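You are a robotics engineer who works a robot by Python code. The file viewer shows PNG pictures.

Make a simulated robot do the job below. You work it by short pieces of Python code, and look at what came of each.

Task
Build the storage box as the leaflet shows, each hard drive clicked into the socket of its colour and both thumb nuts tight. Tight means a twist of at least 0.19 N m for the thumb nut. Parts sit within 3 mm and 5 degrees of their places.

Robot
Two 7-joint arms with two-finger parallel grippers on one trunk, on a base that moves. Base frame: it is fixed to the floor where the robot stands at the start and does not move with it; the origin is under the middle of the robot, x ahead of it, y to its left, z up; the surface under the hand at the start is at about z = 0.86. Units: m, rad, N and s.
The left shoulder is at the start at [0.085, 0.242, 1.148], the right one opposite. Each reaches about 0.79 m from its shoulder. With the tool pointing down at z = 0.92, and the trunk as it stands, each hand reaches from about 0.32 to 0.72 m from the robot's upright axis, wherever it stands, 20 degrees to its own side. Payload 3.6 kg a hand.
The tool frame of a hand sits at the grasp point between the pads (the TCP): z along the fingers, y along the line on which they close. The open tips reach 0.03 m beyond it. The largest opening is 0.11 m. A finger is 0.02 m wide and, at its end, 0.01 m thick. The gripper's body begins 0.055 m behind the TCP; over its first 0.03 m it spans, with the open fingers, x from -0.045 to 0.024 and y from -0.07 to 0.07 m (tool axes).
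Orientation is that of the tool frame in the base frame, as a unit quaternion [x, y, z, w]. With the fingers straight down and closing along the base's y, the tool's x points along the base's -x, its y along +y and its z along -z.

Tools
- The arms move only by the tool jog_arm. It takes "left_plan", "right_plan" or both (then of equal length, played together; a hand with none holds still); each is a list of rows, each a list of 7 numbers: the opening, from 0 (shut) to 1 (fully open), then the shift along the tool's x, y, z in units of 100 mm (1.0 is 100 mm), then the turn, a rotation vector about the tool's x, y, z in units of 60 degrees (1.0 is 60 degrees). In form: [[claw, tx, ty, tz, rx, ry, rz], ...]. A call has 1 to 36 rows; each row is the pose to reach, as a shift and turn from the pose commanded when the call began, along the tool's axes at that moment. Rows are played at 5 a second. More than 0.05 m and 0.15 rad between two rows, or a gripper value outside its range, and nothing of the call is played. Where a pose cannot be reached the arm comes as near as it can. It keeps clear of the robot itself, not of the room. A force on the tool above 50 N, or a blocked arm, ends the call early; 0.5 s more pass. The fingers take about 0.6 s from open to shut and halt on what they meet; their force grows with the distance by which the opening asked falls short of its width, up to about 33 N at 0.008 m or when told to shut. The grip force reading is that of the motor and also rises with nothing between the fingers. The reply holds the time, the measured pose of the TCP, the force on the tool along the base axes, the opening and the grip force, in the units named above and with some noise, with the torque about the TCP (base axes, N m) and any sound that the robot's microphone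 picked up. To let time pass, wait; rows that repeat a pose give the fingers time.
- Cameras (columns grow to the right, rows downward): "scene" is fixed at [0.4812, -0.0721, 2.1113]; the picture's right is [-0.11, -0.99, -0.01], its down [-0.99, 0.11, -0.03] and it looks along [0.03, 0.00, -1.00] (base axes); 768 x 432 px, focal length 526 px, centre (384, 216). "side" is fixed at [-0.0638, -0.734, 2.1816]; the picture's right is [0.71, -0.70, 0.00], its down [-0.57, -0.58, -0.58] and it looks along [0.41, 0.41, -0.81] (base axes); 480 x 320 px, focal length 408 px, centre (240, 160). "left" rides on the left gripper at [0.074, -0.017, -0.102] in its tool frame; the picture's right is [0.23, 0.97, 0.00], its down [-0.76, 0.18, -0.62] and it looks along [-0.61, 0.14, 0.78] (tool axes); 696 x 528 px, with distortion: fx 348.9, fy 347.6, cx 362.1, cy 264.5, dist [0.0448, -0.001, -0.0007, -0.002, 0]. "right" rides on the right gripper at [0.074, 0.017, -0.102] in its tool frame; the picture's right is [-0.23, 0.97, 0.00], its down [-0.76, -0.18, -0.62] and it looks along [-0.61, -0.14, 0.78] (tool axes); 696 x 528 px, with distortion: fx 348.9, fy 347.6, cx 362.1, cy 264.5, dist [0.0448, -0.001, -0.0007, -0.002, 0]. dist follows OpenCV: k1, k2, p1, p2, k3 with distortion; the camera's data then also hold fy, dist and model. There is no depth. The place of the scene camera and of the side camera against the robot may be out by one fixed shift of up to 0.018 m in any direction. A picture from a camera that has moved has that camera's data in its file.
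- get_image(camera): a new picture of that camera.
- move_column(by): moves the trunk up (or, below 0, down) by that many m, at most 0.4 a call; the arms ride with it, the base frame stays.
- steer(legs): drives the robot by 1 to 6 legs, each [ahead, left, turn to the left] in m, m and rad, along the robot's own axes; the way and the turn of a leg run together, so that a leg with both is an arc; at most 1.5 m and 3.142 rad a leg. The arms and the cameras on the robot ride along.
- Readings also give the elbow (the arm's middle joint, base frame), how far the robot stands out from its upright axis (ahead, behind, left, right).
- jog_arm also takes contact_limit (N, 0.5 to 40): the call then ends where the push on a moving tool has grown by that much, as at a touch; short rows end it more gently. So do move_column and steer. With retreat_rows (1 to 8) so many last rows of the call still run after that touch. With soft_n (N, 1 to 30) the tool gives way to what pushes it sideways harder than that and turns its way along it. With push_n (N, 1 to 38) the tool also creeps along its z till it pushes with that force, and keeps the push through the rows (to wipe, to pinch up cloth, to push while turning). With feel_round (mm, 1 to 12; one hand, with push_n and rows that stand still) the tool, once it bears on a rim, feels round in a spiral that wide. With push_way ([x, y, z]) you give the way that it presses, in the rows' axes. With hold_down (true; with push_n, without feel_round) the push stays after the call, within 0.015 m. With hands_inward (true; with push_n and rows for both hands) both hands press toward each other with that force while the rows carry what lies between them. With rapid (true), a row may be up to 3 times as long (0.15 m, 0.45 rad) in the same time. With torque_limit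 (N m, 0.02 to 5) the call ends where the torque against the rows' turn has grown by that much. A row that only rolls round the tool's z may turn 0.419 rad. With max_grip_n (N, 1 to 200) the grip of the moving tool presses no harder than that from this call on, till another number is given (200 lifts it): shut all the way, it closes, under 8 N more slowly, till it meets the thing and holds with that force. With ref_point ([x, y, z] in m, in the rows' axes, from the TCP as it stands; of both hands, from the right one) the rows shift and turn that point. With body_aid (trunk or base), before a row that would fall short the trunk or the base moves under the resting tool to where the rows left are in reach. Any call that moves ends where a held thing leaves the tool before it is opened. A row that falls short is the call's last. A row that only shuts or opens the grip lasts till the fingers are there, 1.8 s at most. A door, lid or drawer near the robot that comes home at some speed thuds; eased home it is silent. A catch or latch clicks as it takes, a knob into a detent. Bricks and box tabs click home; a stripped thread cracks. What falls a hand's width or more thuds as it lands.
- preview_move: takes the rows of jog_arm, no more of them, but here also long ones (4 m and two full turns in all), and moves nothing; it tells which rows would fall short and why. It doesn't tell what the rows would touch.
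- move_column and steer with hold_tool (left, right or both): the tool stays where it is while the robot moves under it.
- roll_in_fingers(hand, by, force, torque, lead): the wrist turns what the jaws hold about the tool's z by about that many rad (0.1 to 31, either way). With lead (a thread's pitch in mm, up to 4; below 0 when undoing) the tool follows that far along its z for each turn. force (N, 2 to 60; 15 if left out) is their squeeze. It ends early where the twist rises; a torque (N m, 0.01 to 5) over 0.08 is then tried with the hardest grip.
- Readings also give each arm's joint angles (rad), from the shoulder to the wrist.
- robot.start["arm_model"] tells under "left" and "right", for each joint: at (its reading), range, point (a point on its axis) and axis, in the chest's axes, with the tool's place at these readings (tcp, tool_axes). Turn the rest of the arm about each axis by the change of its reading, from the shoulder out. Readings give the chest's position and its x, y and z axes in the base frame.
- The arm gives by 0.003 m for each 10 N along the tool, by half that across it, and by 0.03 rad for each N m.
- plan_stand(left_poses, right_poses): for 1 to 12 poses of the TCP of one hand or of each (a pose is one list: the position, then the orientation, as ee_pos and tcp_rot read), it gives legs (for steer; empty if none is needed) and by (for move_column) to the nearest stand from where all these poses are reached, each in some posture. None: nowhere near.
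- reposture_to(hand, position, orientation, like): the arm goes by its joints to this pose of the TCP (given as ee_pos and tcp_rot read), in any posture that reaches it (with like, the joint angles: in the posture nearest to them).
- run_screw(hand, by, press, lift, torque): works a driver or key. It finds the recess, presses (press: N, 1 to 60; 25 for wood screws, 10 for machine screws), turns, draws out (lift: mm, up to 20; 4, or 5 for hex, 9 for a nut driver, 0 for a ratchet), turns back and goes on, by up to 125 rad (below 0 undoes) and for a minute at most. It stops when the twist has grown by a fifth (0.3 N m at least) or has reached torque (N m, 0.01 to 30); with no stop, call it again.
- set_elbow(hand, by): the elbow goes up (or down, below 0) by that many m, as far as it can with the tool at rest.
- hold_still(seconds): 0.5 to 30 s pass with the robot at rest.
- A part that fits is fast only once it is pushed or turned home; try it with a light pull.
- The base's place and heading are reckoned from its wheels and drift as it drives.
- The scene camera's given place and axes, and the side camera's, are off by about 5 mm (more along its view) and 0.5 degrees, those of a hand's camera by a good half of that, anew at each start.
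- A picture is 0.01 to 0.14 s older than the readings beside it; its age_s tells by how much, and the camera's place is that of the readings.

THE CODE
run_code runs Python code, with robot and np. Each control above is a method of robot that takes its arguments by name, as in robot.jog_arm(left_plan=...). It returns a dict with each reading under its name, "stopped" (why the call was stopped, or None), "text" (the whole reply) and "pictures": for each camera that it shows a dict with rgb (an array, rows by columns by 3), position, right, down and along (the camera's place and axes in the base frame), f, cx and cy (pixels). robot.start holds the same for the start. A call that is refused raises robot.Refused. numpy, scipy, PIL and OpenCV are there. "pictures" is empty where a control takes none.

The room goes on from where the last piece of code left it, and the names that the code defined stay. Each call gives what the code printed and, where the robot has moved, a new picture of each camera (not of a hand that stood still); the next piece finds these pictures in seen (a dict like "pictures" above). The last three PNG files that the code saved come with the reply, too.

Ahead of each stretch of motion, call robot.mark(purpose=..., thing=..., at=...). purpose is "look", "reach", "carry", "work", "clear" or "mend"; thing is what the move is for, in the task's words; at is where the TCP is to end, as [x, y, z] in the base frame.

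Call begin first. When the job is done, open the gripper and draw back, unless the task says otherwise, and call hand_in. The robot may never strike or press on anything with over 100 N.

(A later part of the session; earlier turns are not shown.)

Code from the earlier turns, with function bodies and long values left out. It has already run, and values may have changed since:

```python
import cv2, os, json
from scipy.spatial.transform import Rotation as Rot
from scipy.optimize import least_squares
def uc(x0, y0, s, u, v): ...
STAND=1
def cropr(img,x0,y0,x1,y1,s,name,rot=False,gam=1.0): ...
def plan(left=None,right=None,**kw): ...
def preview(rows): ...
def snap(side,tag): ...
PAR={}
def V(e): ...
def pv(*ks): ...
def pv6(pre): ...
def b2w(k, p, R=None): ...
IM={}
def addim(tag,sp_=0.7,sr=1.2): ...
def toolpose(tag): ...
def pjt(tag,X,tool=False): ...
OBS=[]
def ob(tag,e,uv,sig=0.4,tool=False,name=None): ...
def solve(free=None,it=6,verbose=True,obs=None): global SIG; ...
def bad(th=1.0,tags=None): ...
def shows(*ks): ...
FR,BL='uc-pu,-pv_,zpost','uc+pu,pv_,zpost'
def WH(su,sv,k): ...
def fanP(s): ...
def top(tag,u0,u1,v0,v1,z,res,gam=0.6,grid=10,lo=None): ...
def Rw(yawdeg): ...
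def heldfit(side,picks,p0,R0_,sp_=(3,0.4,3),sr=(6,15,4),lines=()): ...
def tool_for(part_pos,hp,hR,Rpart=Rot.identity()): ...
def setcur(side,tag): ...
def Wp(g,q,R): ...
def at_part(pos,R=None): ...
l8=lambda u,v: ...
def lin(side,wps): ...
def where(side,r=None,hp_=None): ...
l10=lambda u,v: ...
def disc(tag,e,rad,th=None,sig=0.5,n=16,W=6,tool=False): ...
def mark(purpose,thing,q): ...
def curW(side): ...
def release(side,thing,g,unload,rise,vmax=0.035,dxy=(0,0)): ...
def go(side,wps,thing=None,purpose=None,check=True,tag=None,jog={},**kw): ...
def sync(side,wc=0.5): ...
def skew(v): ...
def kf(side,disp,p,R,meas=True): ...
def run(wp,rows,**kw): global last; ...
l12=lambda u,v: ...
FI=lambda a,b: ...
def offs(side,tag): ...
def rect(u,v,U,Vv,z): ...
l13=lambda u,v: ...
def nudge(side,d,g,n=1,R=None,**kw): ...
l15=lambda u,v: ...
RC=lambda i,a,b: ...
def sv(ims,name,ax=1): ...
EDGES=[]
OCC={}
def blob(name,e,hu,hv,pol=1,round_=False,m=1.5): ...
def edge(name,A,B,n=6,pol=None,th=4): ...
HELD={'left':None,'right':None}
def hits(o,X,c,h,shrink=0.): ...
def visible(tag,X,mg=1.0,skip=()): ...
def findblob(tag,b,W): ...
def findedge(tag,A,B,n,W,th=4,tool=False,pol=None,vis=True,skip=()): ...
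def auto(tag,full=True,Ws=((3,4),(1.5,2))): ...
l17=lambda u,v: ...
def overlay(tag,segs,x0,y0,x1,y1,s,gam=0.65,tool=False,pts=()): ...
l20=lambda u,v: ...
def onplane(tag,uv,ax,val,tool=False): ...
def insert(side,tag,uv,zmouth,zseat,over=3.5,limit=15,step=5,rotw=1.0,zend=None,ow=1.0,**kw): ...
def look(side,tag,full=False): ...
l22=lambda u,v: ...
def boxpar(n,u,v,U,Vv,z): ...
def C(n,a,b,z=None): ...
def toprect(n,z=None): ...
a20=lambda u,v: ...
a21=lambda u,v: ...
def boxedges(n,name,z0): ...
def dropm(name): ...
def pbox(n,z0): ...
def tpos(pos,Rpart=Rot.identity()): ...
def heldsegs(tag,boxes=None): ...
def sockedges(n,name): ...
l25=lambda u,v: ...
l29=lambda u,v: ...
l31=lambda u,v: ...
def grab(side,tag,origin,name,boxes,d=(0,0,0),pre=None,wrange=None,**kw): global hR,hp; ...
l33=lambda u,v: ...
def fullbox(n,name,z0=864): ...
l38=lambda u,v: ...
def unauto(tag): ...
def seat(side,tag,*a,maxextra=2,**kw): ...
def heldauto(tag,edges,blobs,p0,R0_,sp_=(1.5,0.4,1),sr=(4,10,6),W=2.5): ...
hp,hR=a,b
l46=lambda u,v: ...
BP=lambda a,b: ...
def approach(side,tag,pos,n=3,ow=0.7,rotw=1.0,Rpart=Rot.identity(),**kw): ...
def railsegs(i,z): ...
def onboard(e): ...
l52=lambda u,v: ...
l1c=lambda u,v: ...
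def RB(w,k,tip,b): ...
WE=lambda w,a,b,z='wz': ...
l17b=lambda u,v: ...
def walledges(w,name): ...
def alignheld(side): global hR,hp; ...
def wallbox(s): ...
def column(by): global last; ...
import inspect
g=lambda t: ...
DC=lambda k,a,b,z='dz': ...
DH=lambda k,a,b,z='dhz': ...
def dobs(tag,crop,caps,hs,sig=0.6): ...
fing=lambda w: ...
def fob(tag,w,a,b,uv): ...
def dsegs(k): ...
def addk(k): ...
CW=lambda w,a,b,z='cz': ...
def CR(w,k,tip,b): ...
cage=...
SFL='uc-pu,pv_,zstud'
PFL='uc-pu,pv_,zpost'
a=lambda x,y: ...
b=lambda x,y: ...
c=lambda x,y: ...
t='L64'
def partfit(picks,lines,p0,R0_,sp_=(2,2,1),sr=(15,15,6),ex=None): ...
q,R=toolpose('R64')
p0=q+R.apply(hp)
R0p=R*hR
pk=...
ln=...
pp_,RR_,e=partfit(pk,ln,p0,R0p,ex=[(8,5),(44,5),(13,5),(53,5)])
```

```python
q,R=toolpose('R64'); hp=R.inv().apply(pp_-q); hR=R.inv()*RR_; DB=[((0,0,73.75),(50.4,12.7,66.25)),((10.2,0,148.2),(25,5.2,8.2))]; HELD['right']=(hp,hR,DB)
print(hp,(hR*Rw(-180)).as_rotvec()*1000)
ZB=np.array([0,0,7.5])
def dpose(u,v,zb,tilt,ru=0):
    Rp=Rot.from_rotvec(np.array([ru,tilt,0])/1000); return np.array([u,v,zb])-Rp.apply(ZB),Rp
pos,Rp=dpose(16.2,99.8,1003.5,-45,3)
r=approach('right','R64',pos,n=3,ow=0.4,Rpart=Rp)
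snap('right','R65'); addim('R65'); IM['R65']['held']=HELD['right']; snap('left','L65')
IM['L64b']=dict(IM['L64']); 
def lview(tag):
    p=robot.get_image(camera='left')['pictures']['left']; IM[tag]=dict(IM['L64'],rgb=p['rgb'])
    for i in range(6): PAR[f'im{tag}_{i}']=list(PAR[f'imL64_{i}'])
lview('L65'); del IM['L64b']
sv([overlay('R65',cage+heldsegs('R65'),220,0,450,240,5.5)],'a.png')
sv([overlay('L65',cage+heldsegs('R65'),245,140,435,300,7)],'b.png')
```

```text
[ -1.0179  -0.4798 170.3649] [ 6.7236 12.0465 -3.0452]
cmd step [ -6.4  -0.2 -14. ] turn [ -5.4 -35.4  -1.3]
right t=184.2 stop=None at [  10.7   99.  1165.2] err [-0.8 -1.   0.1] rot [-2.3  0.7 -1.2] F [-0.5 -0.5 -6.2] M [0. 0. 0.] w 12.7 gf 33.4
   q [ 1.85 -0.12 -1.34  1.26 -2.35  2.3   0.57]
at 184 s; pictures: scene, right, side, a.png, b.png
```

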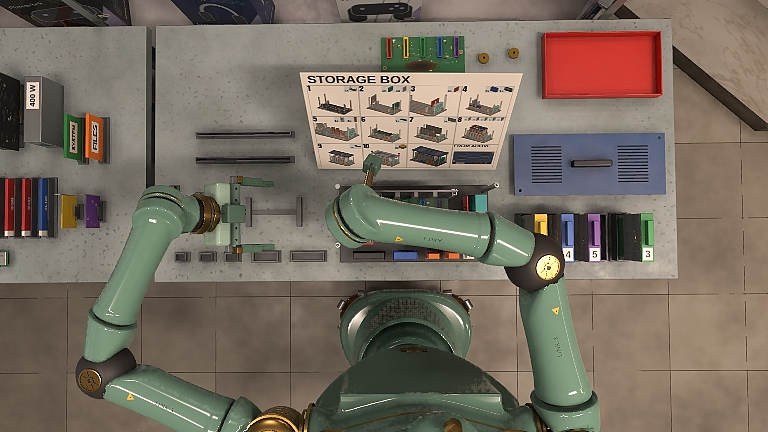

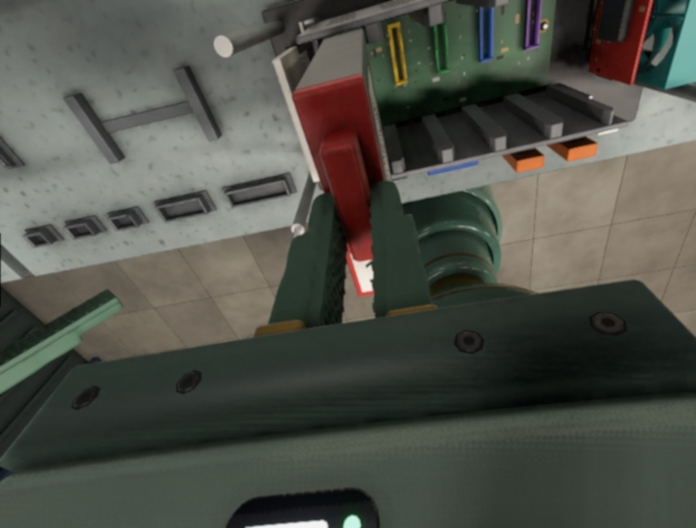

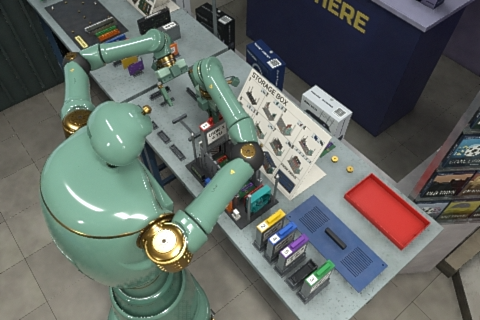

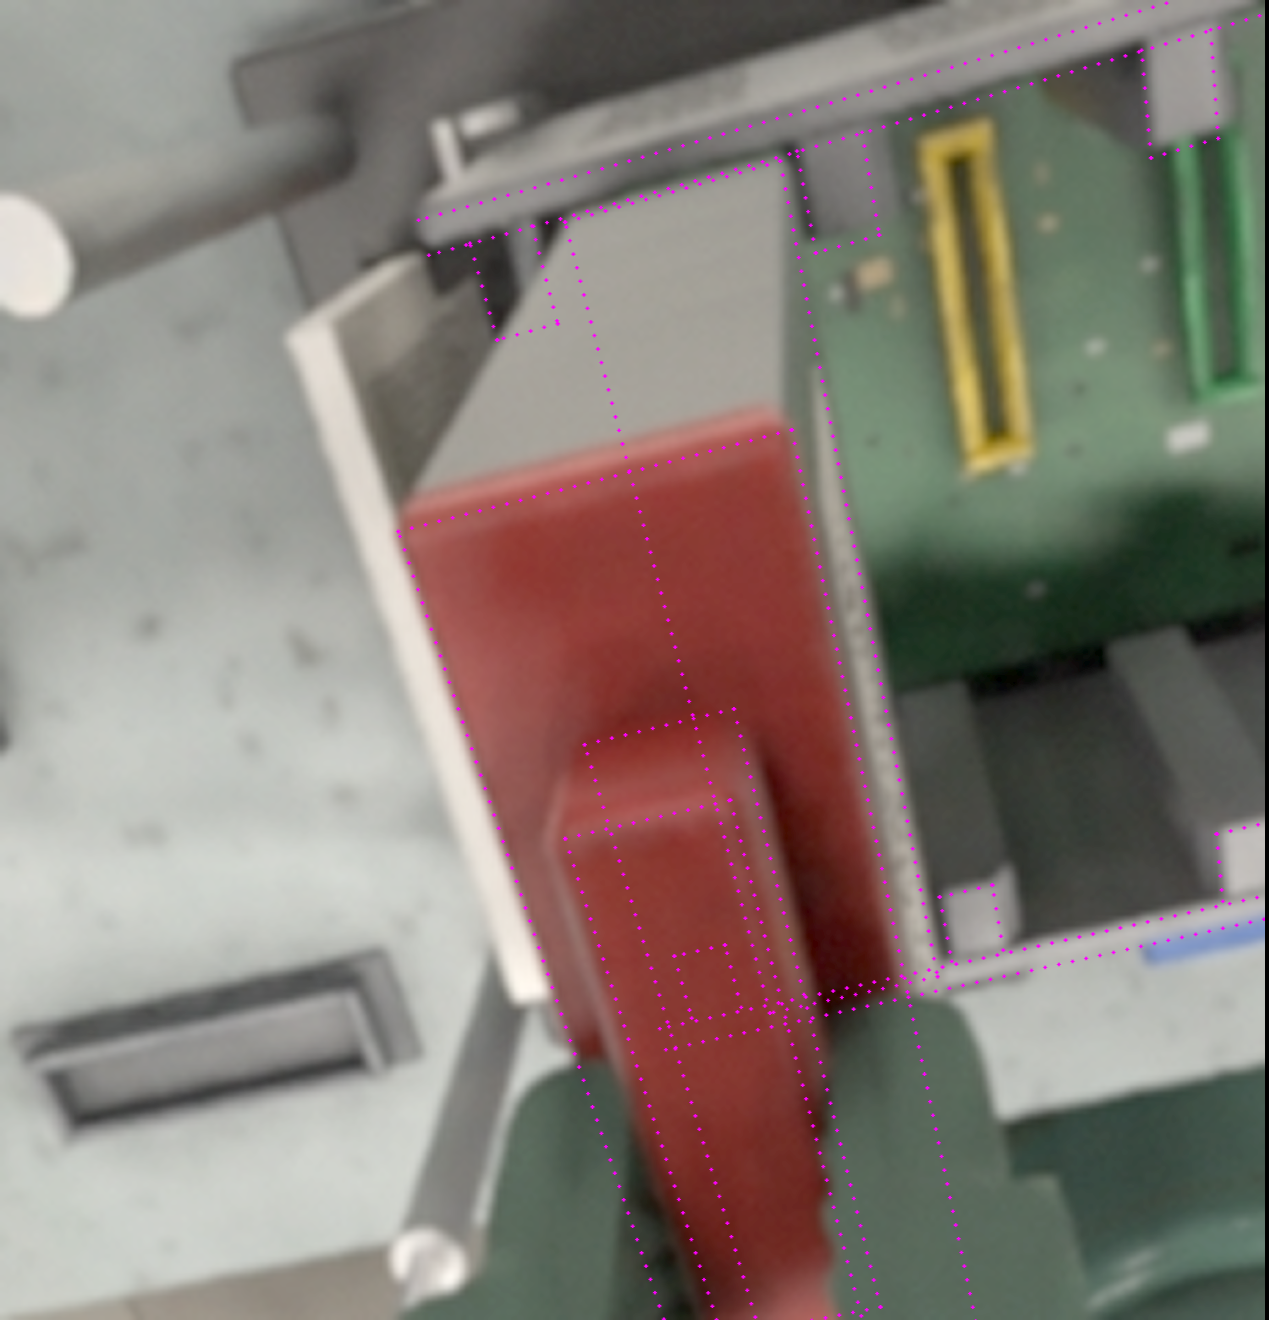

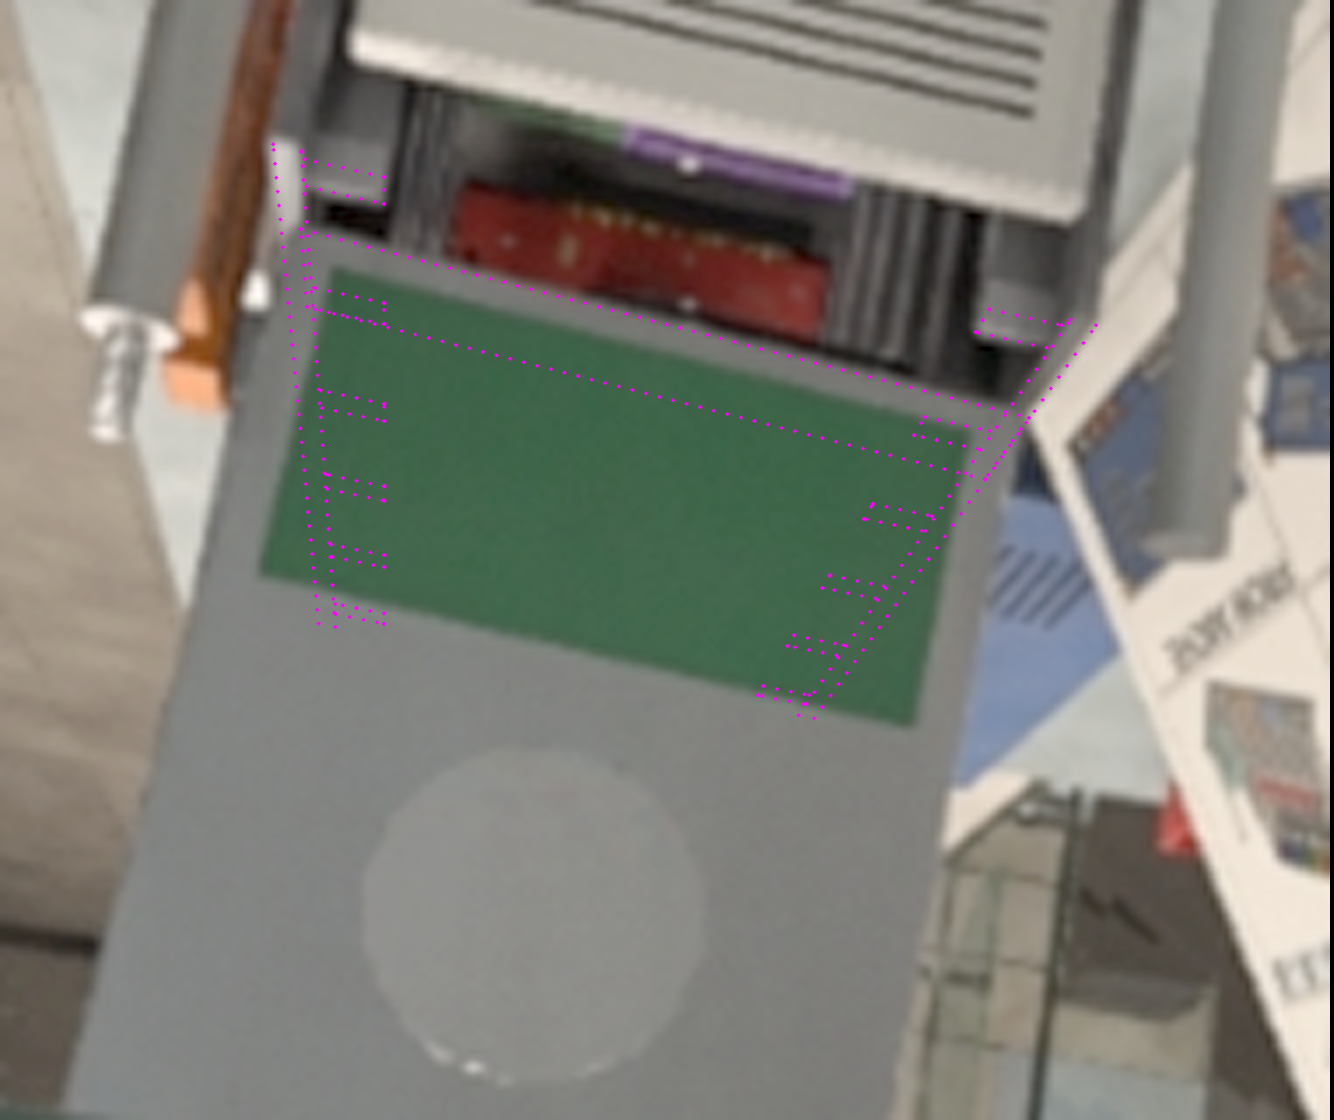

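```python
for w in 'FB':
    for k in(-100,-60,-20,20,60,100):
        nm=f'rib{w}{k}'; EDGES[:]=[e for e in EDGES if e['name']!=nm]
        if abs(k)<100:
            edge(nm,CR(w,k,1,-1),CR(w,k,1,1),1); edge(nm,CR(w,k,0,1),CR(w,k,1,1),1); edge(nm,CR(w,k,0,-1),CR(w,k,1,-1),1)
    EDGES[:]=[e for e in EDGES if e['name']!='wall'+w]; s=1 if w=='F' else -1
    for k in(-80,-40,0,40,80): edge('wall'+w,f'c{w}u+{s}*wT,c{w}v+{k-10},cz',f'c{w}u+{s}*wT,c{w}v+{k+10},cz',2)
    c_=pv(f'c{w}u',f'c{w}v'); OCC['wall'+w]=(np.array([c_[0],c_[1],933]),np.array([1.2,109,61.5]))
    for k in(-100,-60,-20,20,60,100): OCC[f'rib{w}{k}']=(np.array([c_[0]+s*6.5,c_[1]+k,935]),np.array([5,5,57]))
auto('R64',False); auto('L61',True); shows('cFu','cBu','cFv','cBv','cz','wT','rbw','rbd')
def lview(tag,ref='L64'):
    p=robot.get_image(camera='left')['pictures']['left']; IM[tag]=dict(IM[ref],rgb=p['rgb'])
    for i in range(6): PAR[f'im{tag}_{i}']=[PAR[f'im{ref}_{i}'][0]]*2+[0.5]
    g0=cv2.cvtColor(IM[ref]['rgb'],cv2.COLOR_RGB2GRAY); g1=cv2.cvtColor(p['rgb'],cv2.COLOR_RGB2GRAY); my=[]
    for X in [SFL,BL,'uc-pu,pv_,960','uc+pu,pv_,900','-25,150,985','55,150,985','-25,150,890','55,150,890']:
        uv=pjt(ref,V(X))[0]; n_,st,_=cv2.calcOpticalFlowPyrLK(g0,g1,uv[None].astype(np.float32),None,winSize=(11,11),maxLevel=0)
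        if st[0] and np.linalg.norm(n_[0]-uv)<2.5: ob(tag,X,n_[0],0.3); my+=OBS[-2:]; del OBS[-2:]
    solve(lambda k:k.startswith(f'im{tag}_'),it=3,verbose=False,obs=my)
    print('left drift',(pv6(f'im{tag}_')-pv6(f'im{ref}_')).round(2),len(my)//2,np.round([o['res'] for o in my],1))
    for i in range(6): PAR[f'im{tag}_{i}'][1]=PAR[f'im{tag}_{i}'][0]
GP=[(-43.84,12.8,12.04),(43.84,12.8,12.04),(43.84,12.8,55.09),(-43.84,12.8,55.09)]
def dfit(rt,lt,prior=None,sp_=(1.5,1,1),sr=(12,6,4),upd=True):
    global hp,hR
    q,R=toolpose(rt); p0=q+R.apply(hp); R0p=R*hR
    for W in(3.5,1.8):
        f=lambda X:list(p0+R0p.apply(np.array(X,float))); ln=[]
        for i in range(4):
            A,B=GP[i],GP[(i+1)%4]
            for o in findedge(lt,f(A),f(B),6,W,vis=False,th=3):
                if visible_l(lt,V([x for x in o['P']])): ln.append((lt,A,B,o['uv']))
        nl=len(ln)
        for A,B,n in [((50.4,-10,139.5),(50.4,10,139.5),0),((48,12.7,140),(15,12.7,140),4),((48,-12.7,140),(15,-12.7,140),4),((50.4,12.7,12),(50.4,12.7,130),5)]:
            for o in findedge(rt,f(A),f(B),n,min(W,2.2),vis=False): ln.append((rt,A,B,o['uv']))
        p1,R1,_=partfit([],ln,q+R.apply(hp),R*hR,sp_,sr,verbose=(W<2)); p0,R0p=p1,R1
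    print(nl,'left pts; body bottom',(p0+R0p.apply(ZB)).round(2),'rot',(R0p.as_rotvec()*1000).round(1))
    if upd:
        hp=R.inv().apply(p0-q); hR=R.inv()*R0p; HELD['right']=(hp,hR,DB); IM[rt]['held']=HELD['right']; print(' in hand',hp.round(2),((hR*Rw(-180)).as_rotvec()*1000).round(1))
    return p0,R0p
def visible_l(tag,X):
    uv=pjt(tag,X)[0]
    return uv[1]<285+(uv[0]-250)*0.17 and visible(tag,X,0.5)
src=inspect.getsource(partfit).replace("ex=None):","ex=None,verbose=True):").replace("    print('d'","    if verbose: print('d'"); exec(src)
lview('L65'); IM['L65']['held']=None
auto('R65',False); p_,R_=dfit('R65','L65'); print(curW('right')[0],toolpose('R65')[0])
```

```text
R64: 4 blobs 41 edge pts, rms 0.45 out 1; tool [  18.88   99.99 1181.05] +- [0.18 0.19 0.25] xyz-rot [ -2.99  -1.58 179.88] d [-1.1  0.1 -0.1  1.7 -0.7  0.5]
L61: 3 blobs 47 edge pts, rms 0.28 out 1; tool [  69.26   20.76 1117.42] +- [0.16 0.18 0.26] xyz-rot [ -0.38   5.57 -89.97] d [-0.1 -0.4  0.3 -0.   0.2  0.4]
cFu=-37.17(0.20), cBu=67.11(0.17), cFv=19.37(0.21), cBv=20.01(0.19), cz=997.40(0.45), wT=1.74(0.04), rbw=3.88(0.03), rbd=11.82(0.06)
left drift [ 0.26 -0.16 -0.02  0.03 -0.02 -0.01] 5 [ 0.3 -0.1  0.1  0.3 -0.4  0.   0.3 -0.1 -0.3 -0.1]
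R65: 4 blobs 43 edge pts, rms 0.35 out 2; tool [   9.75   99.63 1163.97] +- [0.22 0.23 0.34] xyz-rot [  6.88  31.15 179.87] d [-1.   0.7 -1.2  0.8  0.9  0. ]
d [ 0.08 -0.13  1.02 -1.47  1.48 -1.05] ex [] res [-0.3 -0.3 -0.3 -0.3 -0.2 -0.3 -0.2 -0.1 -0.1 -0.2 -0.2 -0.1 -0.4 -0.3 -0.3 -0.3 -0.2 -0.3 -0.  -0.1  0.  -0.2  0.1 -0.   0.   0.1 -0.  -0.1 -0.3 -0.4  0.1
 -0.   0.1]
24 left pts; body bottom [  13.81   98.81 1002.16] rot [ -1.7 -41.7  -0.2]
 in hand [ -0.9   -0.34 169.35] [ 5.2 10.6 -2.1]
[  11.4618   99.9498 1165.0598] [   9.7495   99.634  1163.9662]
at 184 s; pictures: none, as the robot has not moved
```

```python
def dpath(tag,pts,ow=0.7,owz=0.8):
    q,R=toolpose(tag); qc,Rc=curW('right'); w=[]
    for u,v,zb,tilt in pts:
        pos,Rp=dpose(u,v,zb,tilt); Rn=Rp*hR.inv(); dR=Rn*R.inv()
        w.append(Wp(0.0,pos-Rn.apply(hp)+(qc-q)*[ow,ow,owz],dR*Rc))
    return lin('right',w)
def entry(v,z0=None):
    return [(17.2,v,1000.8,-45),(17.2,v,998.0,-45),(12.8,v,997.0,-45),(12.6,v,993.5,-45),(13.4,v,988,-32),(14.4,v,981,-18),(15.0,v,973,-6)]
v=99.9
pts=entry(v)+[(15.0,100.1,z,0) for z in np.linspace(964,897,9)]
r=run(*dpath('R65',pts),contact_limit=8)
snap('right','R66'); addim('R66'); IM['R66']['held']=HELD['right']; lview('L66')
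sv([overlay('R66',cage+heldsegs('R66'),150,0,600,260,3)],'a.png')
sv([overlay('L66',cage+heldsegs('R66'),245,140,435,300,6)[::-1,::-1]],'b.png')
```

```text
right t=189.3 stop=None at [  17.4  101.5 1059.2] err [-1.5  0.6 -0.5] rot [-3.8 -3.1  1. ] F [ 0.7 -0.6 -5.9] M [-0.03 -0.17 -0.03] w 12.7 gf 33.0
   q [ 1.63 -0.11 -1.42  1.29 -2.4   2.13  0.66]
left drift [ 0.41 -0.09 -0.09  0.04 -0.01  0.05] 6 [ 0.3 -0.3 -0.1  0.2 -0.1  0.4  0.1 -0.1  0.1 -0.1 -0.2 -0.1]
at 189 s; pictures: scene, right, side, a.png, b.png
```

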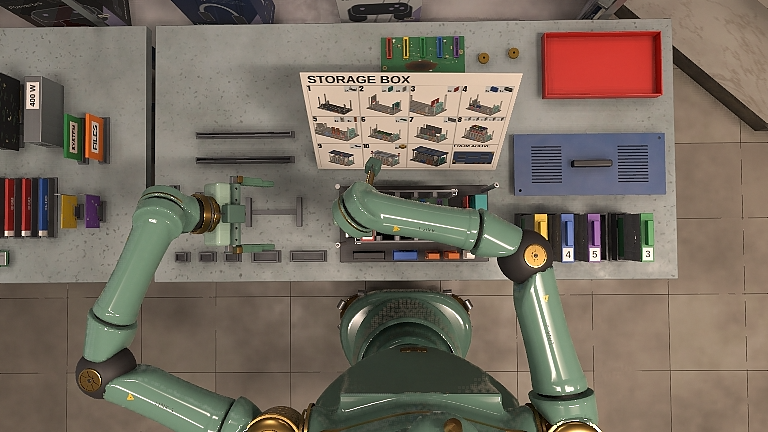

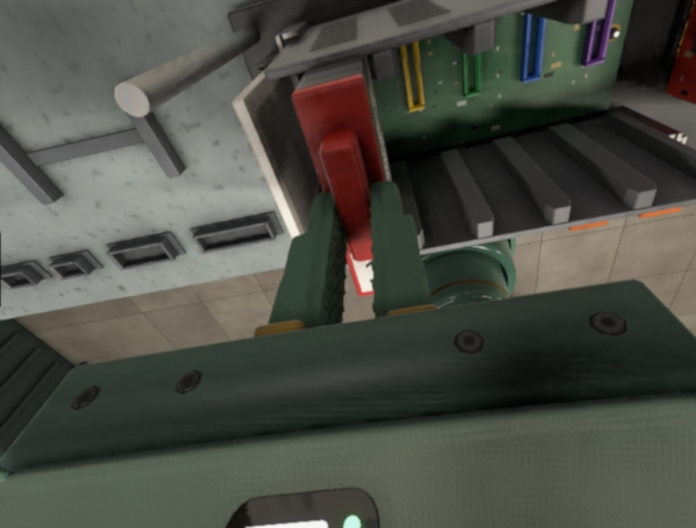

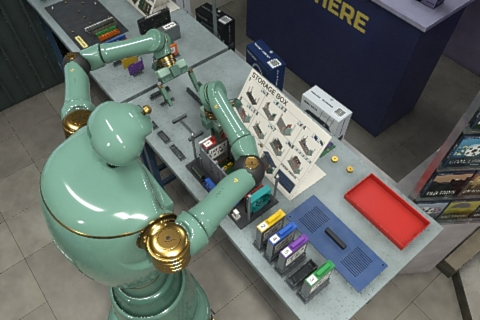

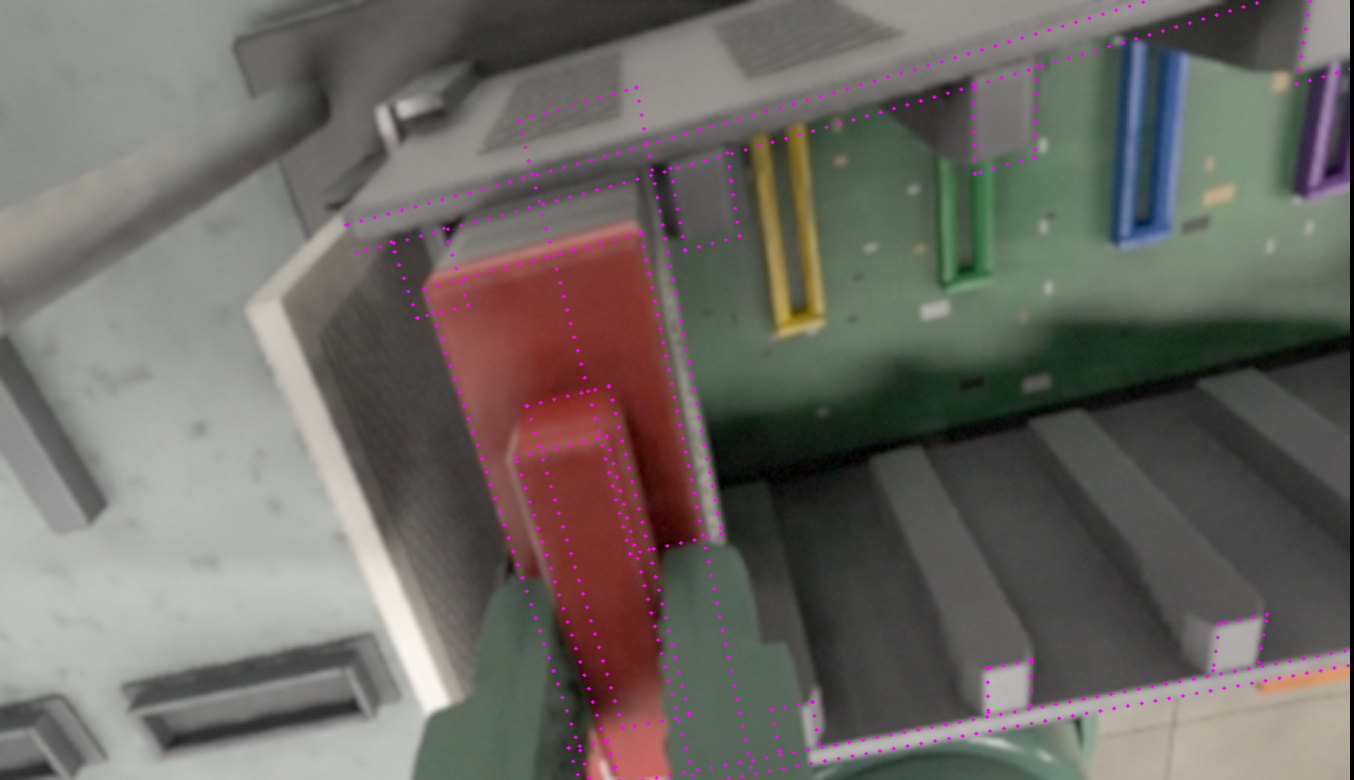

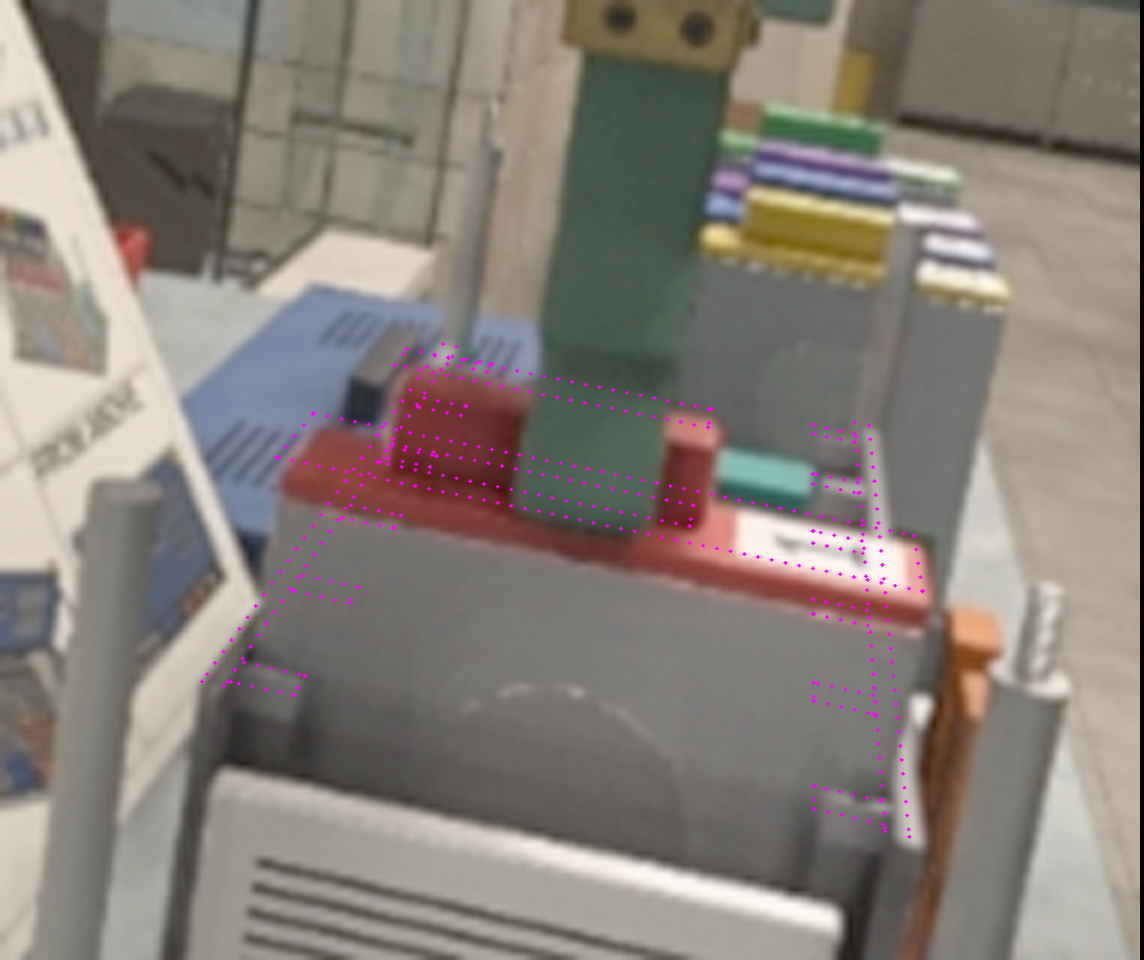

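```python
qc,Rc=curW('right'); print(qc)
mark('work','hard drive 1 (red)',qc+[1,-0.5,-10])
dz_=[2.5,5,7,8.7,10.4,12.1,13.8,15.5,15.5]
r=run(*lin('right',[Wp(0.0,qc+[0.8,-0.6,-d],Rc) for d in dz_]),contact_limit=25)
snap('right','R67'); addim('R67'); IM['R67']['held']=HELD['right']; lview('L67')
sv([overlay('L67',cage+heldsegs('R67'),245,140,435,300,6)[::-1,::-1]],'b.png')
```

```text
[  18.8926  100.8601 1059.707 ]
right t=191.4 stop=None at [  18.6   99.6 1051.2] err [-1.1 -0.7  7. ] rot [ 1.7  0.3 -0.1] F [ 5.4 -1.4 12.7] M [-0.    0.11  0.04] w 12.7 gf 33.3
   q [ 1.61 -0.1  -1.42  1.29 -2.4   2.11  0.66]
  >> ['heard: snap']
left drift [-0.3   0.1   0.16 -0.02  0.12 -0.05] 7 [ 0.2  0.   0.2  0.1 -0.3  0.  -0.2 -0.1 -0.1 -0.1  0.1  0.  -0.1  0. ]
at 191 s; pictures: scene, right, side, b.png
```

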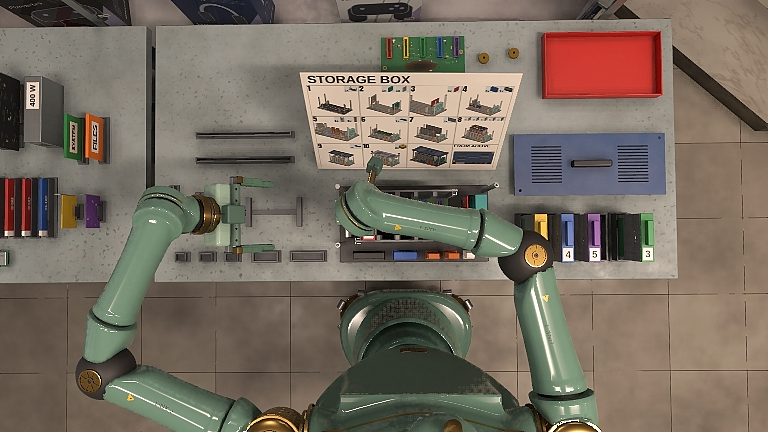

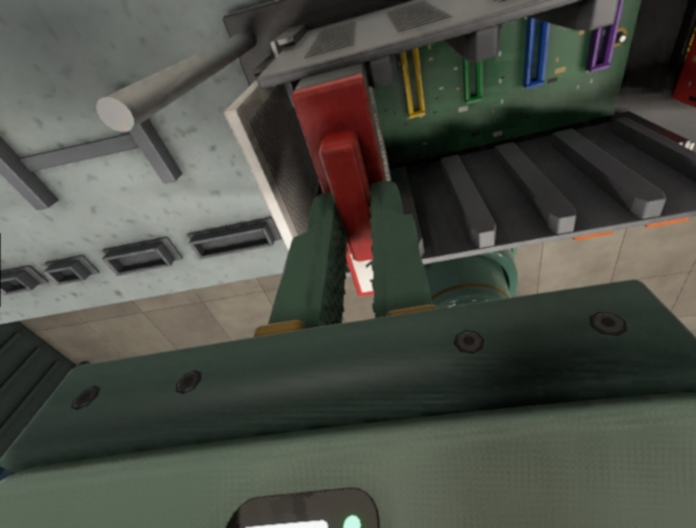

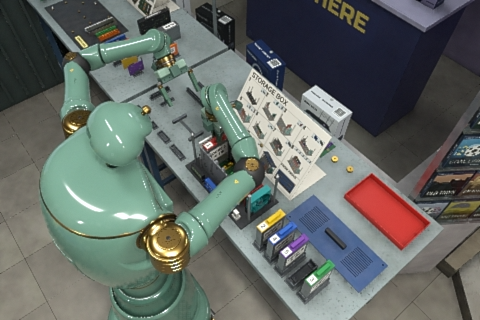

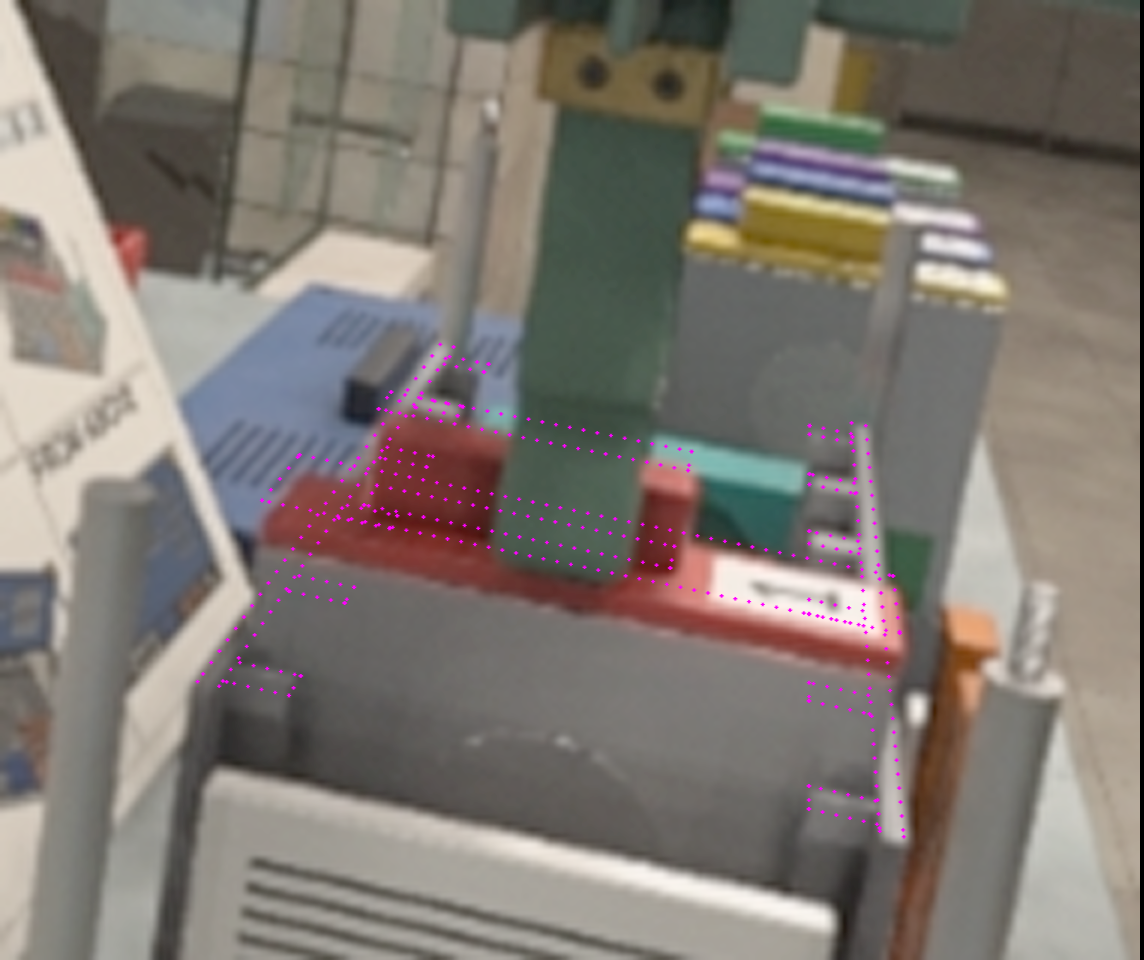

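```python
def placed(k,v):
    OCC[f'p{k}']=(np.array([15,v,953.]),np.array([50.4,12.7,66])); OCC[f'ph{k}']=(np.array([25.2,v,1027.5]),np.array([25,6.3,8.2]))
def next_drive(k,name,tag):
    gp=np.array([PAR[f'k{k}u'][0]+0.3,PAR[f'k{k}v'][0],1040.]); q=curW('right')[0]
    wps=[(0.26,[q[0],q[1]-25,1098],-180),(0.26,[12,-150,1100],-180),(0.26,gp+[0,0,50],-180),(0.26,gp,-180)]
    if q[1]-25<-60: wps=[(0.26,[q[0],q[1]-20,1098],-180)]+wps[1:]
    r=go('right',wps,name,'reach',tag=tag,blend=[0.02,0.05,0.025],vmax=0.045)
    HELD['right']=None; IM[tag]['held']=None
    q,R=auto(tag,False); print('cmd',curW('right')[0].round(1),'target',gp); return q,gp
qc,Rc=curW('right'); print(qc)
q1=qc+[-1,0,6]; mark('clear','hard drive 1 (red)',q1+[0,0,28])
r=run(*lin('right',[Wp(0.0,q1,Rc),Wp(0.22,q1,Rc),Wp(0.23,q1+[0,0,9],Rc),Wp(0.25,q1+[0,0,28],Rc)]))
HELD['right']=None; placed(1,100.1)
q,gp=next_drive(2,'hard drive 2 (yellow)','R68')
sv([overlay('R68',[s for k in (2,4,5,3) for s in dsegs(k)],200,0,696,320,2.7)],'a.png')
```

```text
[  19.6926  100.2601 1044.207 ]
right t=193.0 stop=None at [  16.4   99.7 1078.7] err [-2.3 -0.6  0.5] rot [1.6 1.7 0. ] F [-0.2 -0.7 -0.3] M [-0.03 -0.05 -0.01] w 28.0 gf 0.2
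   q [ 1.66 -0.11 -1.39  1.29 -2.4   2.17  0.63]
rows 12
right t=196.0 stop=None at [ -36.4 -260.8 1040.1] err [-1.9 -0.5  0.1] rot [-3.6  3.5 -1.1] F [ 0.7  0.4 -0.2] M [0.01 0.   0.  ] w 28.0 gf 0.1
   q [ 1.52  1.08 -1.36  2.16 -2.29  2.06  0.38]
R68: 3 blobs 36 edge pts, rms 0.48 out 0; tool [ -36.69 -260.86 1039.83] +- [0.08 0.08 0.13] xyz-rot [  2.02  -3.33 179.94] d [-0.3 -0.  -0.3  1.5 -0.1 -0. ]
cmd [ -35.2 -260.5 1040.1] target [ -34.5254 -260.33   1040.    ]
at 196 s; pictures: scene, right, side, a.png
```

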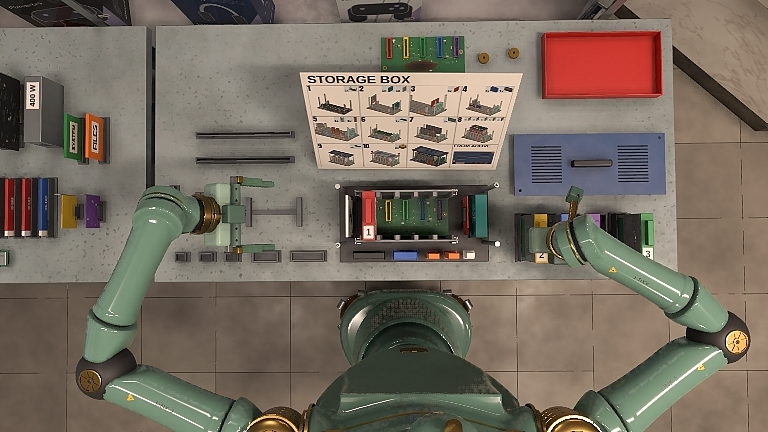

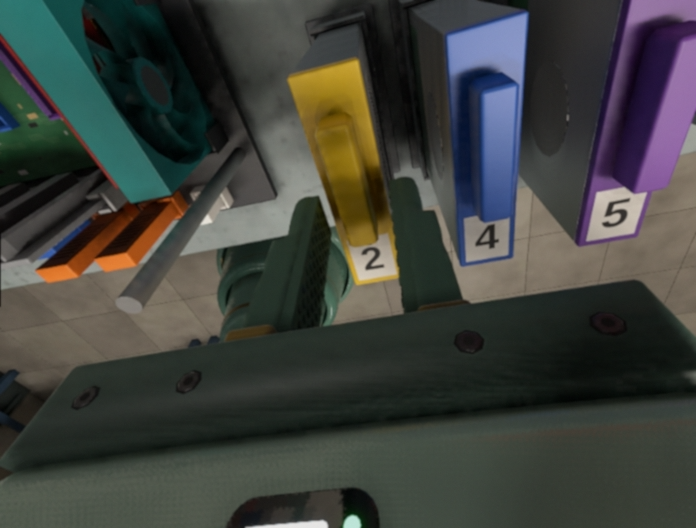

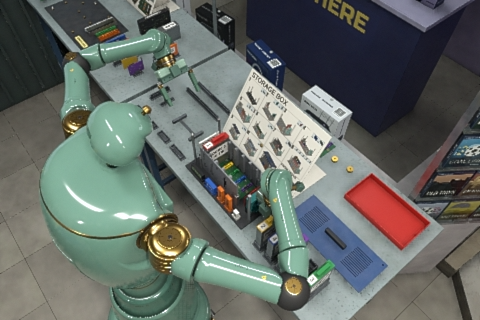

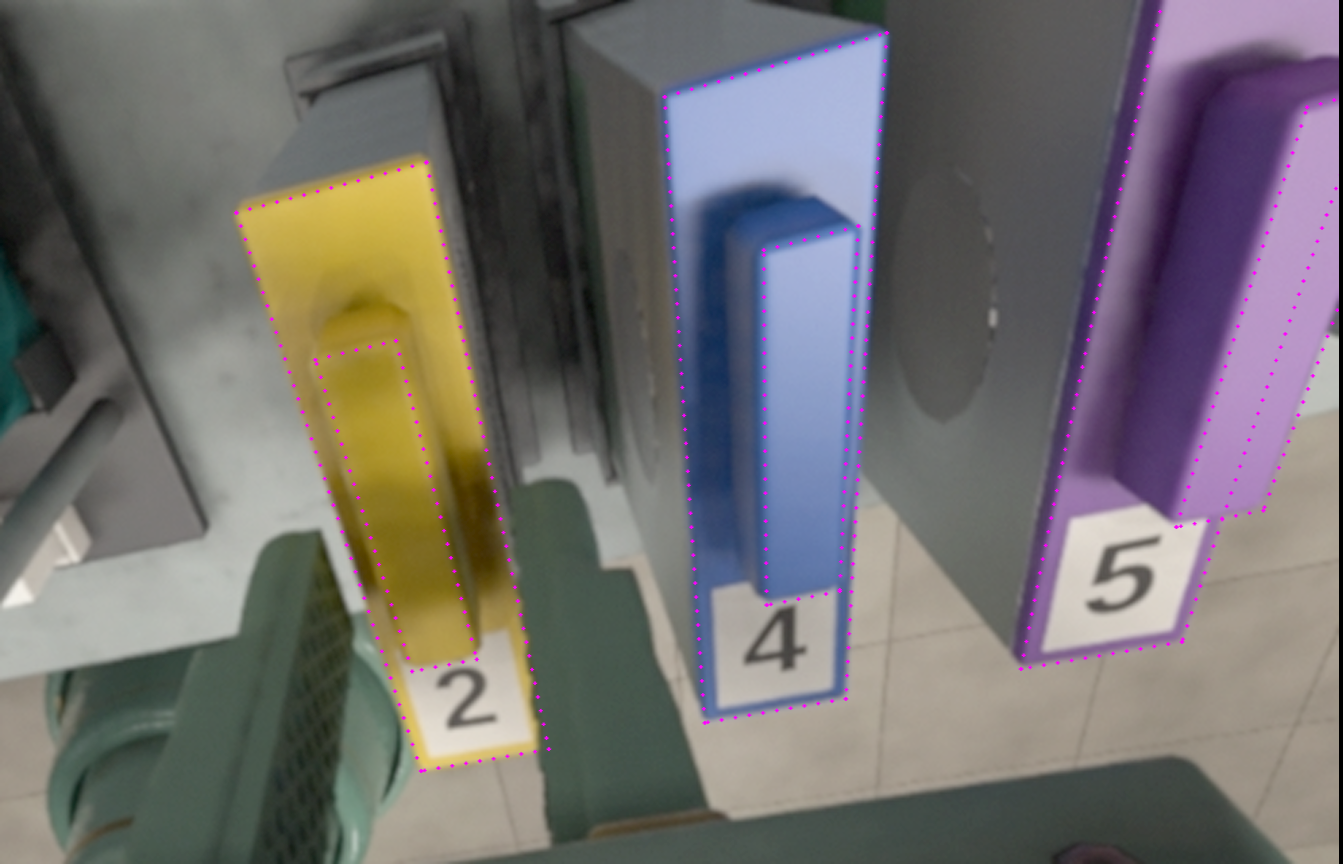

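```python
def take(k,name,tag,q,gp):
    qc=curW('right')[0]; tgt=np.array([gp[0],gp[1],1035.5]); d=(tgt-qc)*0.5+(tgt-q)*0.5
    ok=grab('right',tag,f'k{k}u,k{k}v,dz-140',f'k{k}',DB,d=d,pre=0.2,wrange=(11,14.5)); dropm(f'kh{k}'); alignheld('right'); return ok
def carry_drive(name,v,rt,lt,zl=1228):
    q0=curW('right')[0]; pos,Rp=dpose(17.0,v,1006,-45); tq,tR=tpos(pos,Rp)
    mid=max(min(-90,v-60),-125)
    wps=[(0,[q0[0],q0[1],zl],-180),(0,[15,max(-250,q0[1]+45),1243],-180),(0,[15,mid,1243],-180),(0,tq+[1,-8,32],Rot.from_euler('y',0.01)*tR),(0,tq,tR)]
    wp,rows=plan(right=[Wp(*w) for w in wps],blend=[0.022,0.05,0.04,0.025],vmax=0.045)
    print([(b2w(STAND,p)+b2w(STAND,p,R)[1].apply(hp)).round(0).astype(int).tolist() for g_,p,R in wp['right']])
    t=preview(rows)
    if 'every row' not in t: print(t); return
    mark('carry',name,tq+[4,0,-119]); r=run(wp,rows)
    snap('right',rt); addim(rt); IM[rt]['held']=HELD['right']; lview(lt); IM[lt]['held']=None
    auto(rt,False); return r
def dshow(rt,lt):
    sv([overlay(rt,cage+heldsegs(rt),220,0,450,240,4.5)],'a.png')
    sv([overlay(lt,cage+heldsegs(rt),245,140,435,300,6)[::-1,::-1]],'b.png')
if take(2,'hard drive 2 (yellow)','R69',q,gp):
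    carry_drive('hard drive 2 (yellow)',59.9,'R70','L70')
    dfit('R70','L70'); print(curW('right')[0]); dshow('R70','L70')
```

```text
right t=197.0 stop=None at [ -33.6 -261.3 1037.7] err [ 0.2 -1.1  2.1] rot [0.5 0.4 0.5] F [-1.4  0.9  1.2] M [ 0.07 -0.07 -0.02] w 12.7 gf 32.8
   q [ 1.52  1.08 -1.36  2.15 -2.29  2.05  0.38]
R69: 3 blobs 32 edge pts, rms 0.67 out 4; tool [ -34.04 -260.6  1037.03] +- [0.08 0.08 0.14] xyz-rot [   0.66   -1.03 -179.98] d [-0.4  0.7 -0.7 -0.4 -0.5  0.4]
  in hand [ -0.6   -0.38 172.77]
  in-hand turn [0.7 1.  0.4]
[[-35, -260, 882], [-35, -260, 917], [-34, -260, 959], [-34, -260, 1001], [-34, -259, 1042], [-9, -237, 1063], [10, -201, 1069], [14, -160, 1070], [14, -118, 1070], [15, -77, 1065], [15, -36, 1055], [16, 4, 1044], [17, 43, 1031], [17, 57, 1009], [17, 60, 999]]
right t=200.4 stop=None at [  11.    61.  1169.8] err [ 0.7  1.1 -1.4] rot [-0.9  0.8 -3.2] F [-0.3  0.9 -6.4] M [-0.01 -0.01  0.  ] w 12.7 gf 33.3
   q [ 1.86  0.01 -1.35  1.42 -2.3   2.28  0.61]
left drift [ 0.22 -0.16  0.05  0.04  0.01  0.02] 6 [ 0.2 -0.1 -0.1  0.1  0.   0.5 -0.1 -0.   0.2 -0.2 -0.2 -0.1]
R70: 4 blobs 38 edge pts, rms 0.62 out 3; tool [   9.95   60.93 1168.48] +- [0.23 0.25 0.36] xyz-rot [ -0.9   43.39 179.81] d [-1.1 -0.1 -1.3  1.8 -0.2 -0.1]
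d [ 0.64 -0.13  2.67  1.63 -0.42  0.35] ex [] res [-0.  -0.1 -0.3 -0.2 -0.2 -0.3  0.  -0.1 -0.1 -0.2 -0.1 -0.1 -0.1 -0.2 -0.  -0.2 -0.1  0.3  0.1 -0.4  0.1 -0.2 -0.   0.1 -0.2  0. ]
17 left pts; body bottom [  17.15   60.91 1006.01] rot [  2.5 -44.8  -2.9]
 in hand [  0.15   0.13 170.13] [ 1.6  1.4 -0.3]
[  10.3465   59.9    1171.1378]
at 200 s; pictures: scene, right, side, a.png, b.png
```

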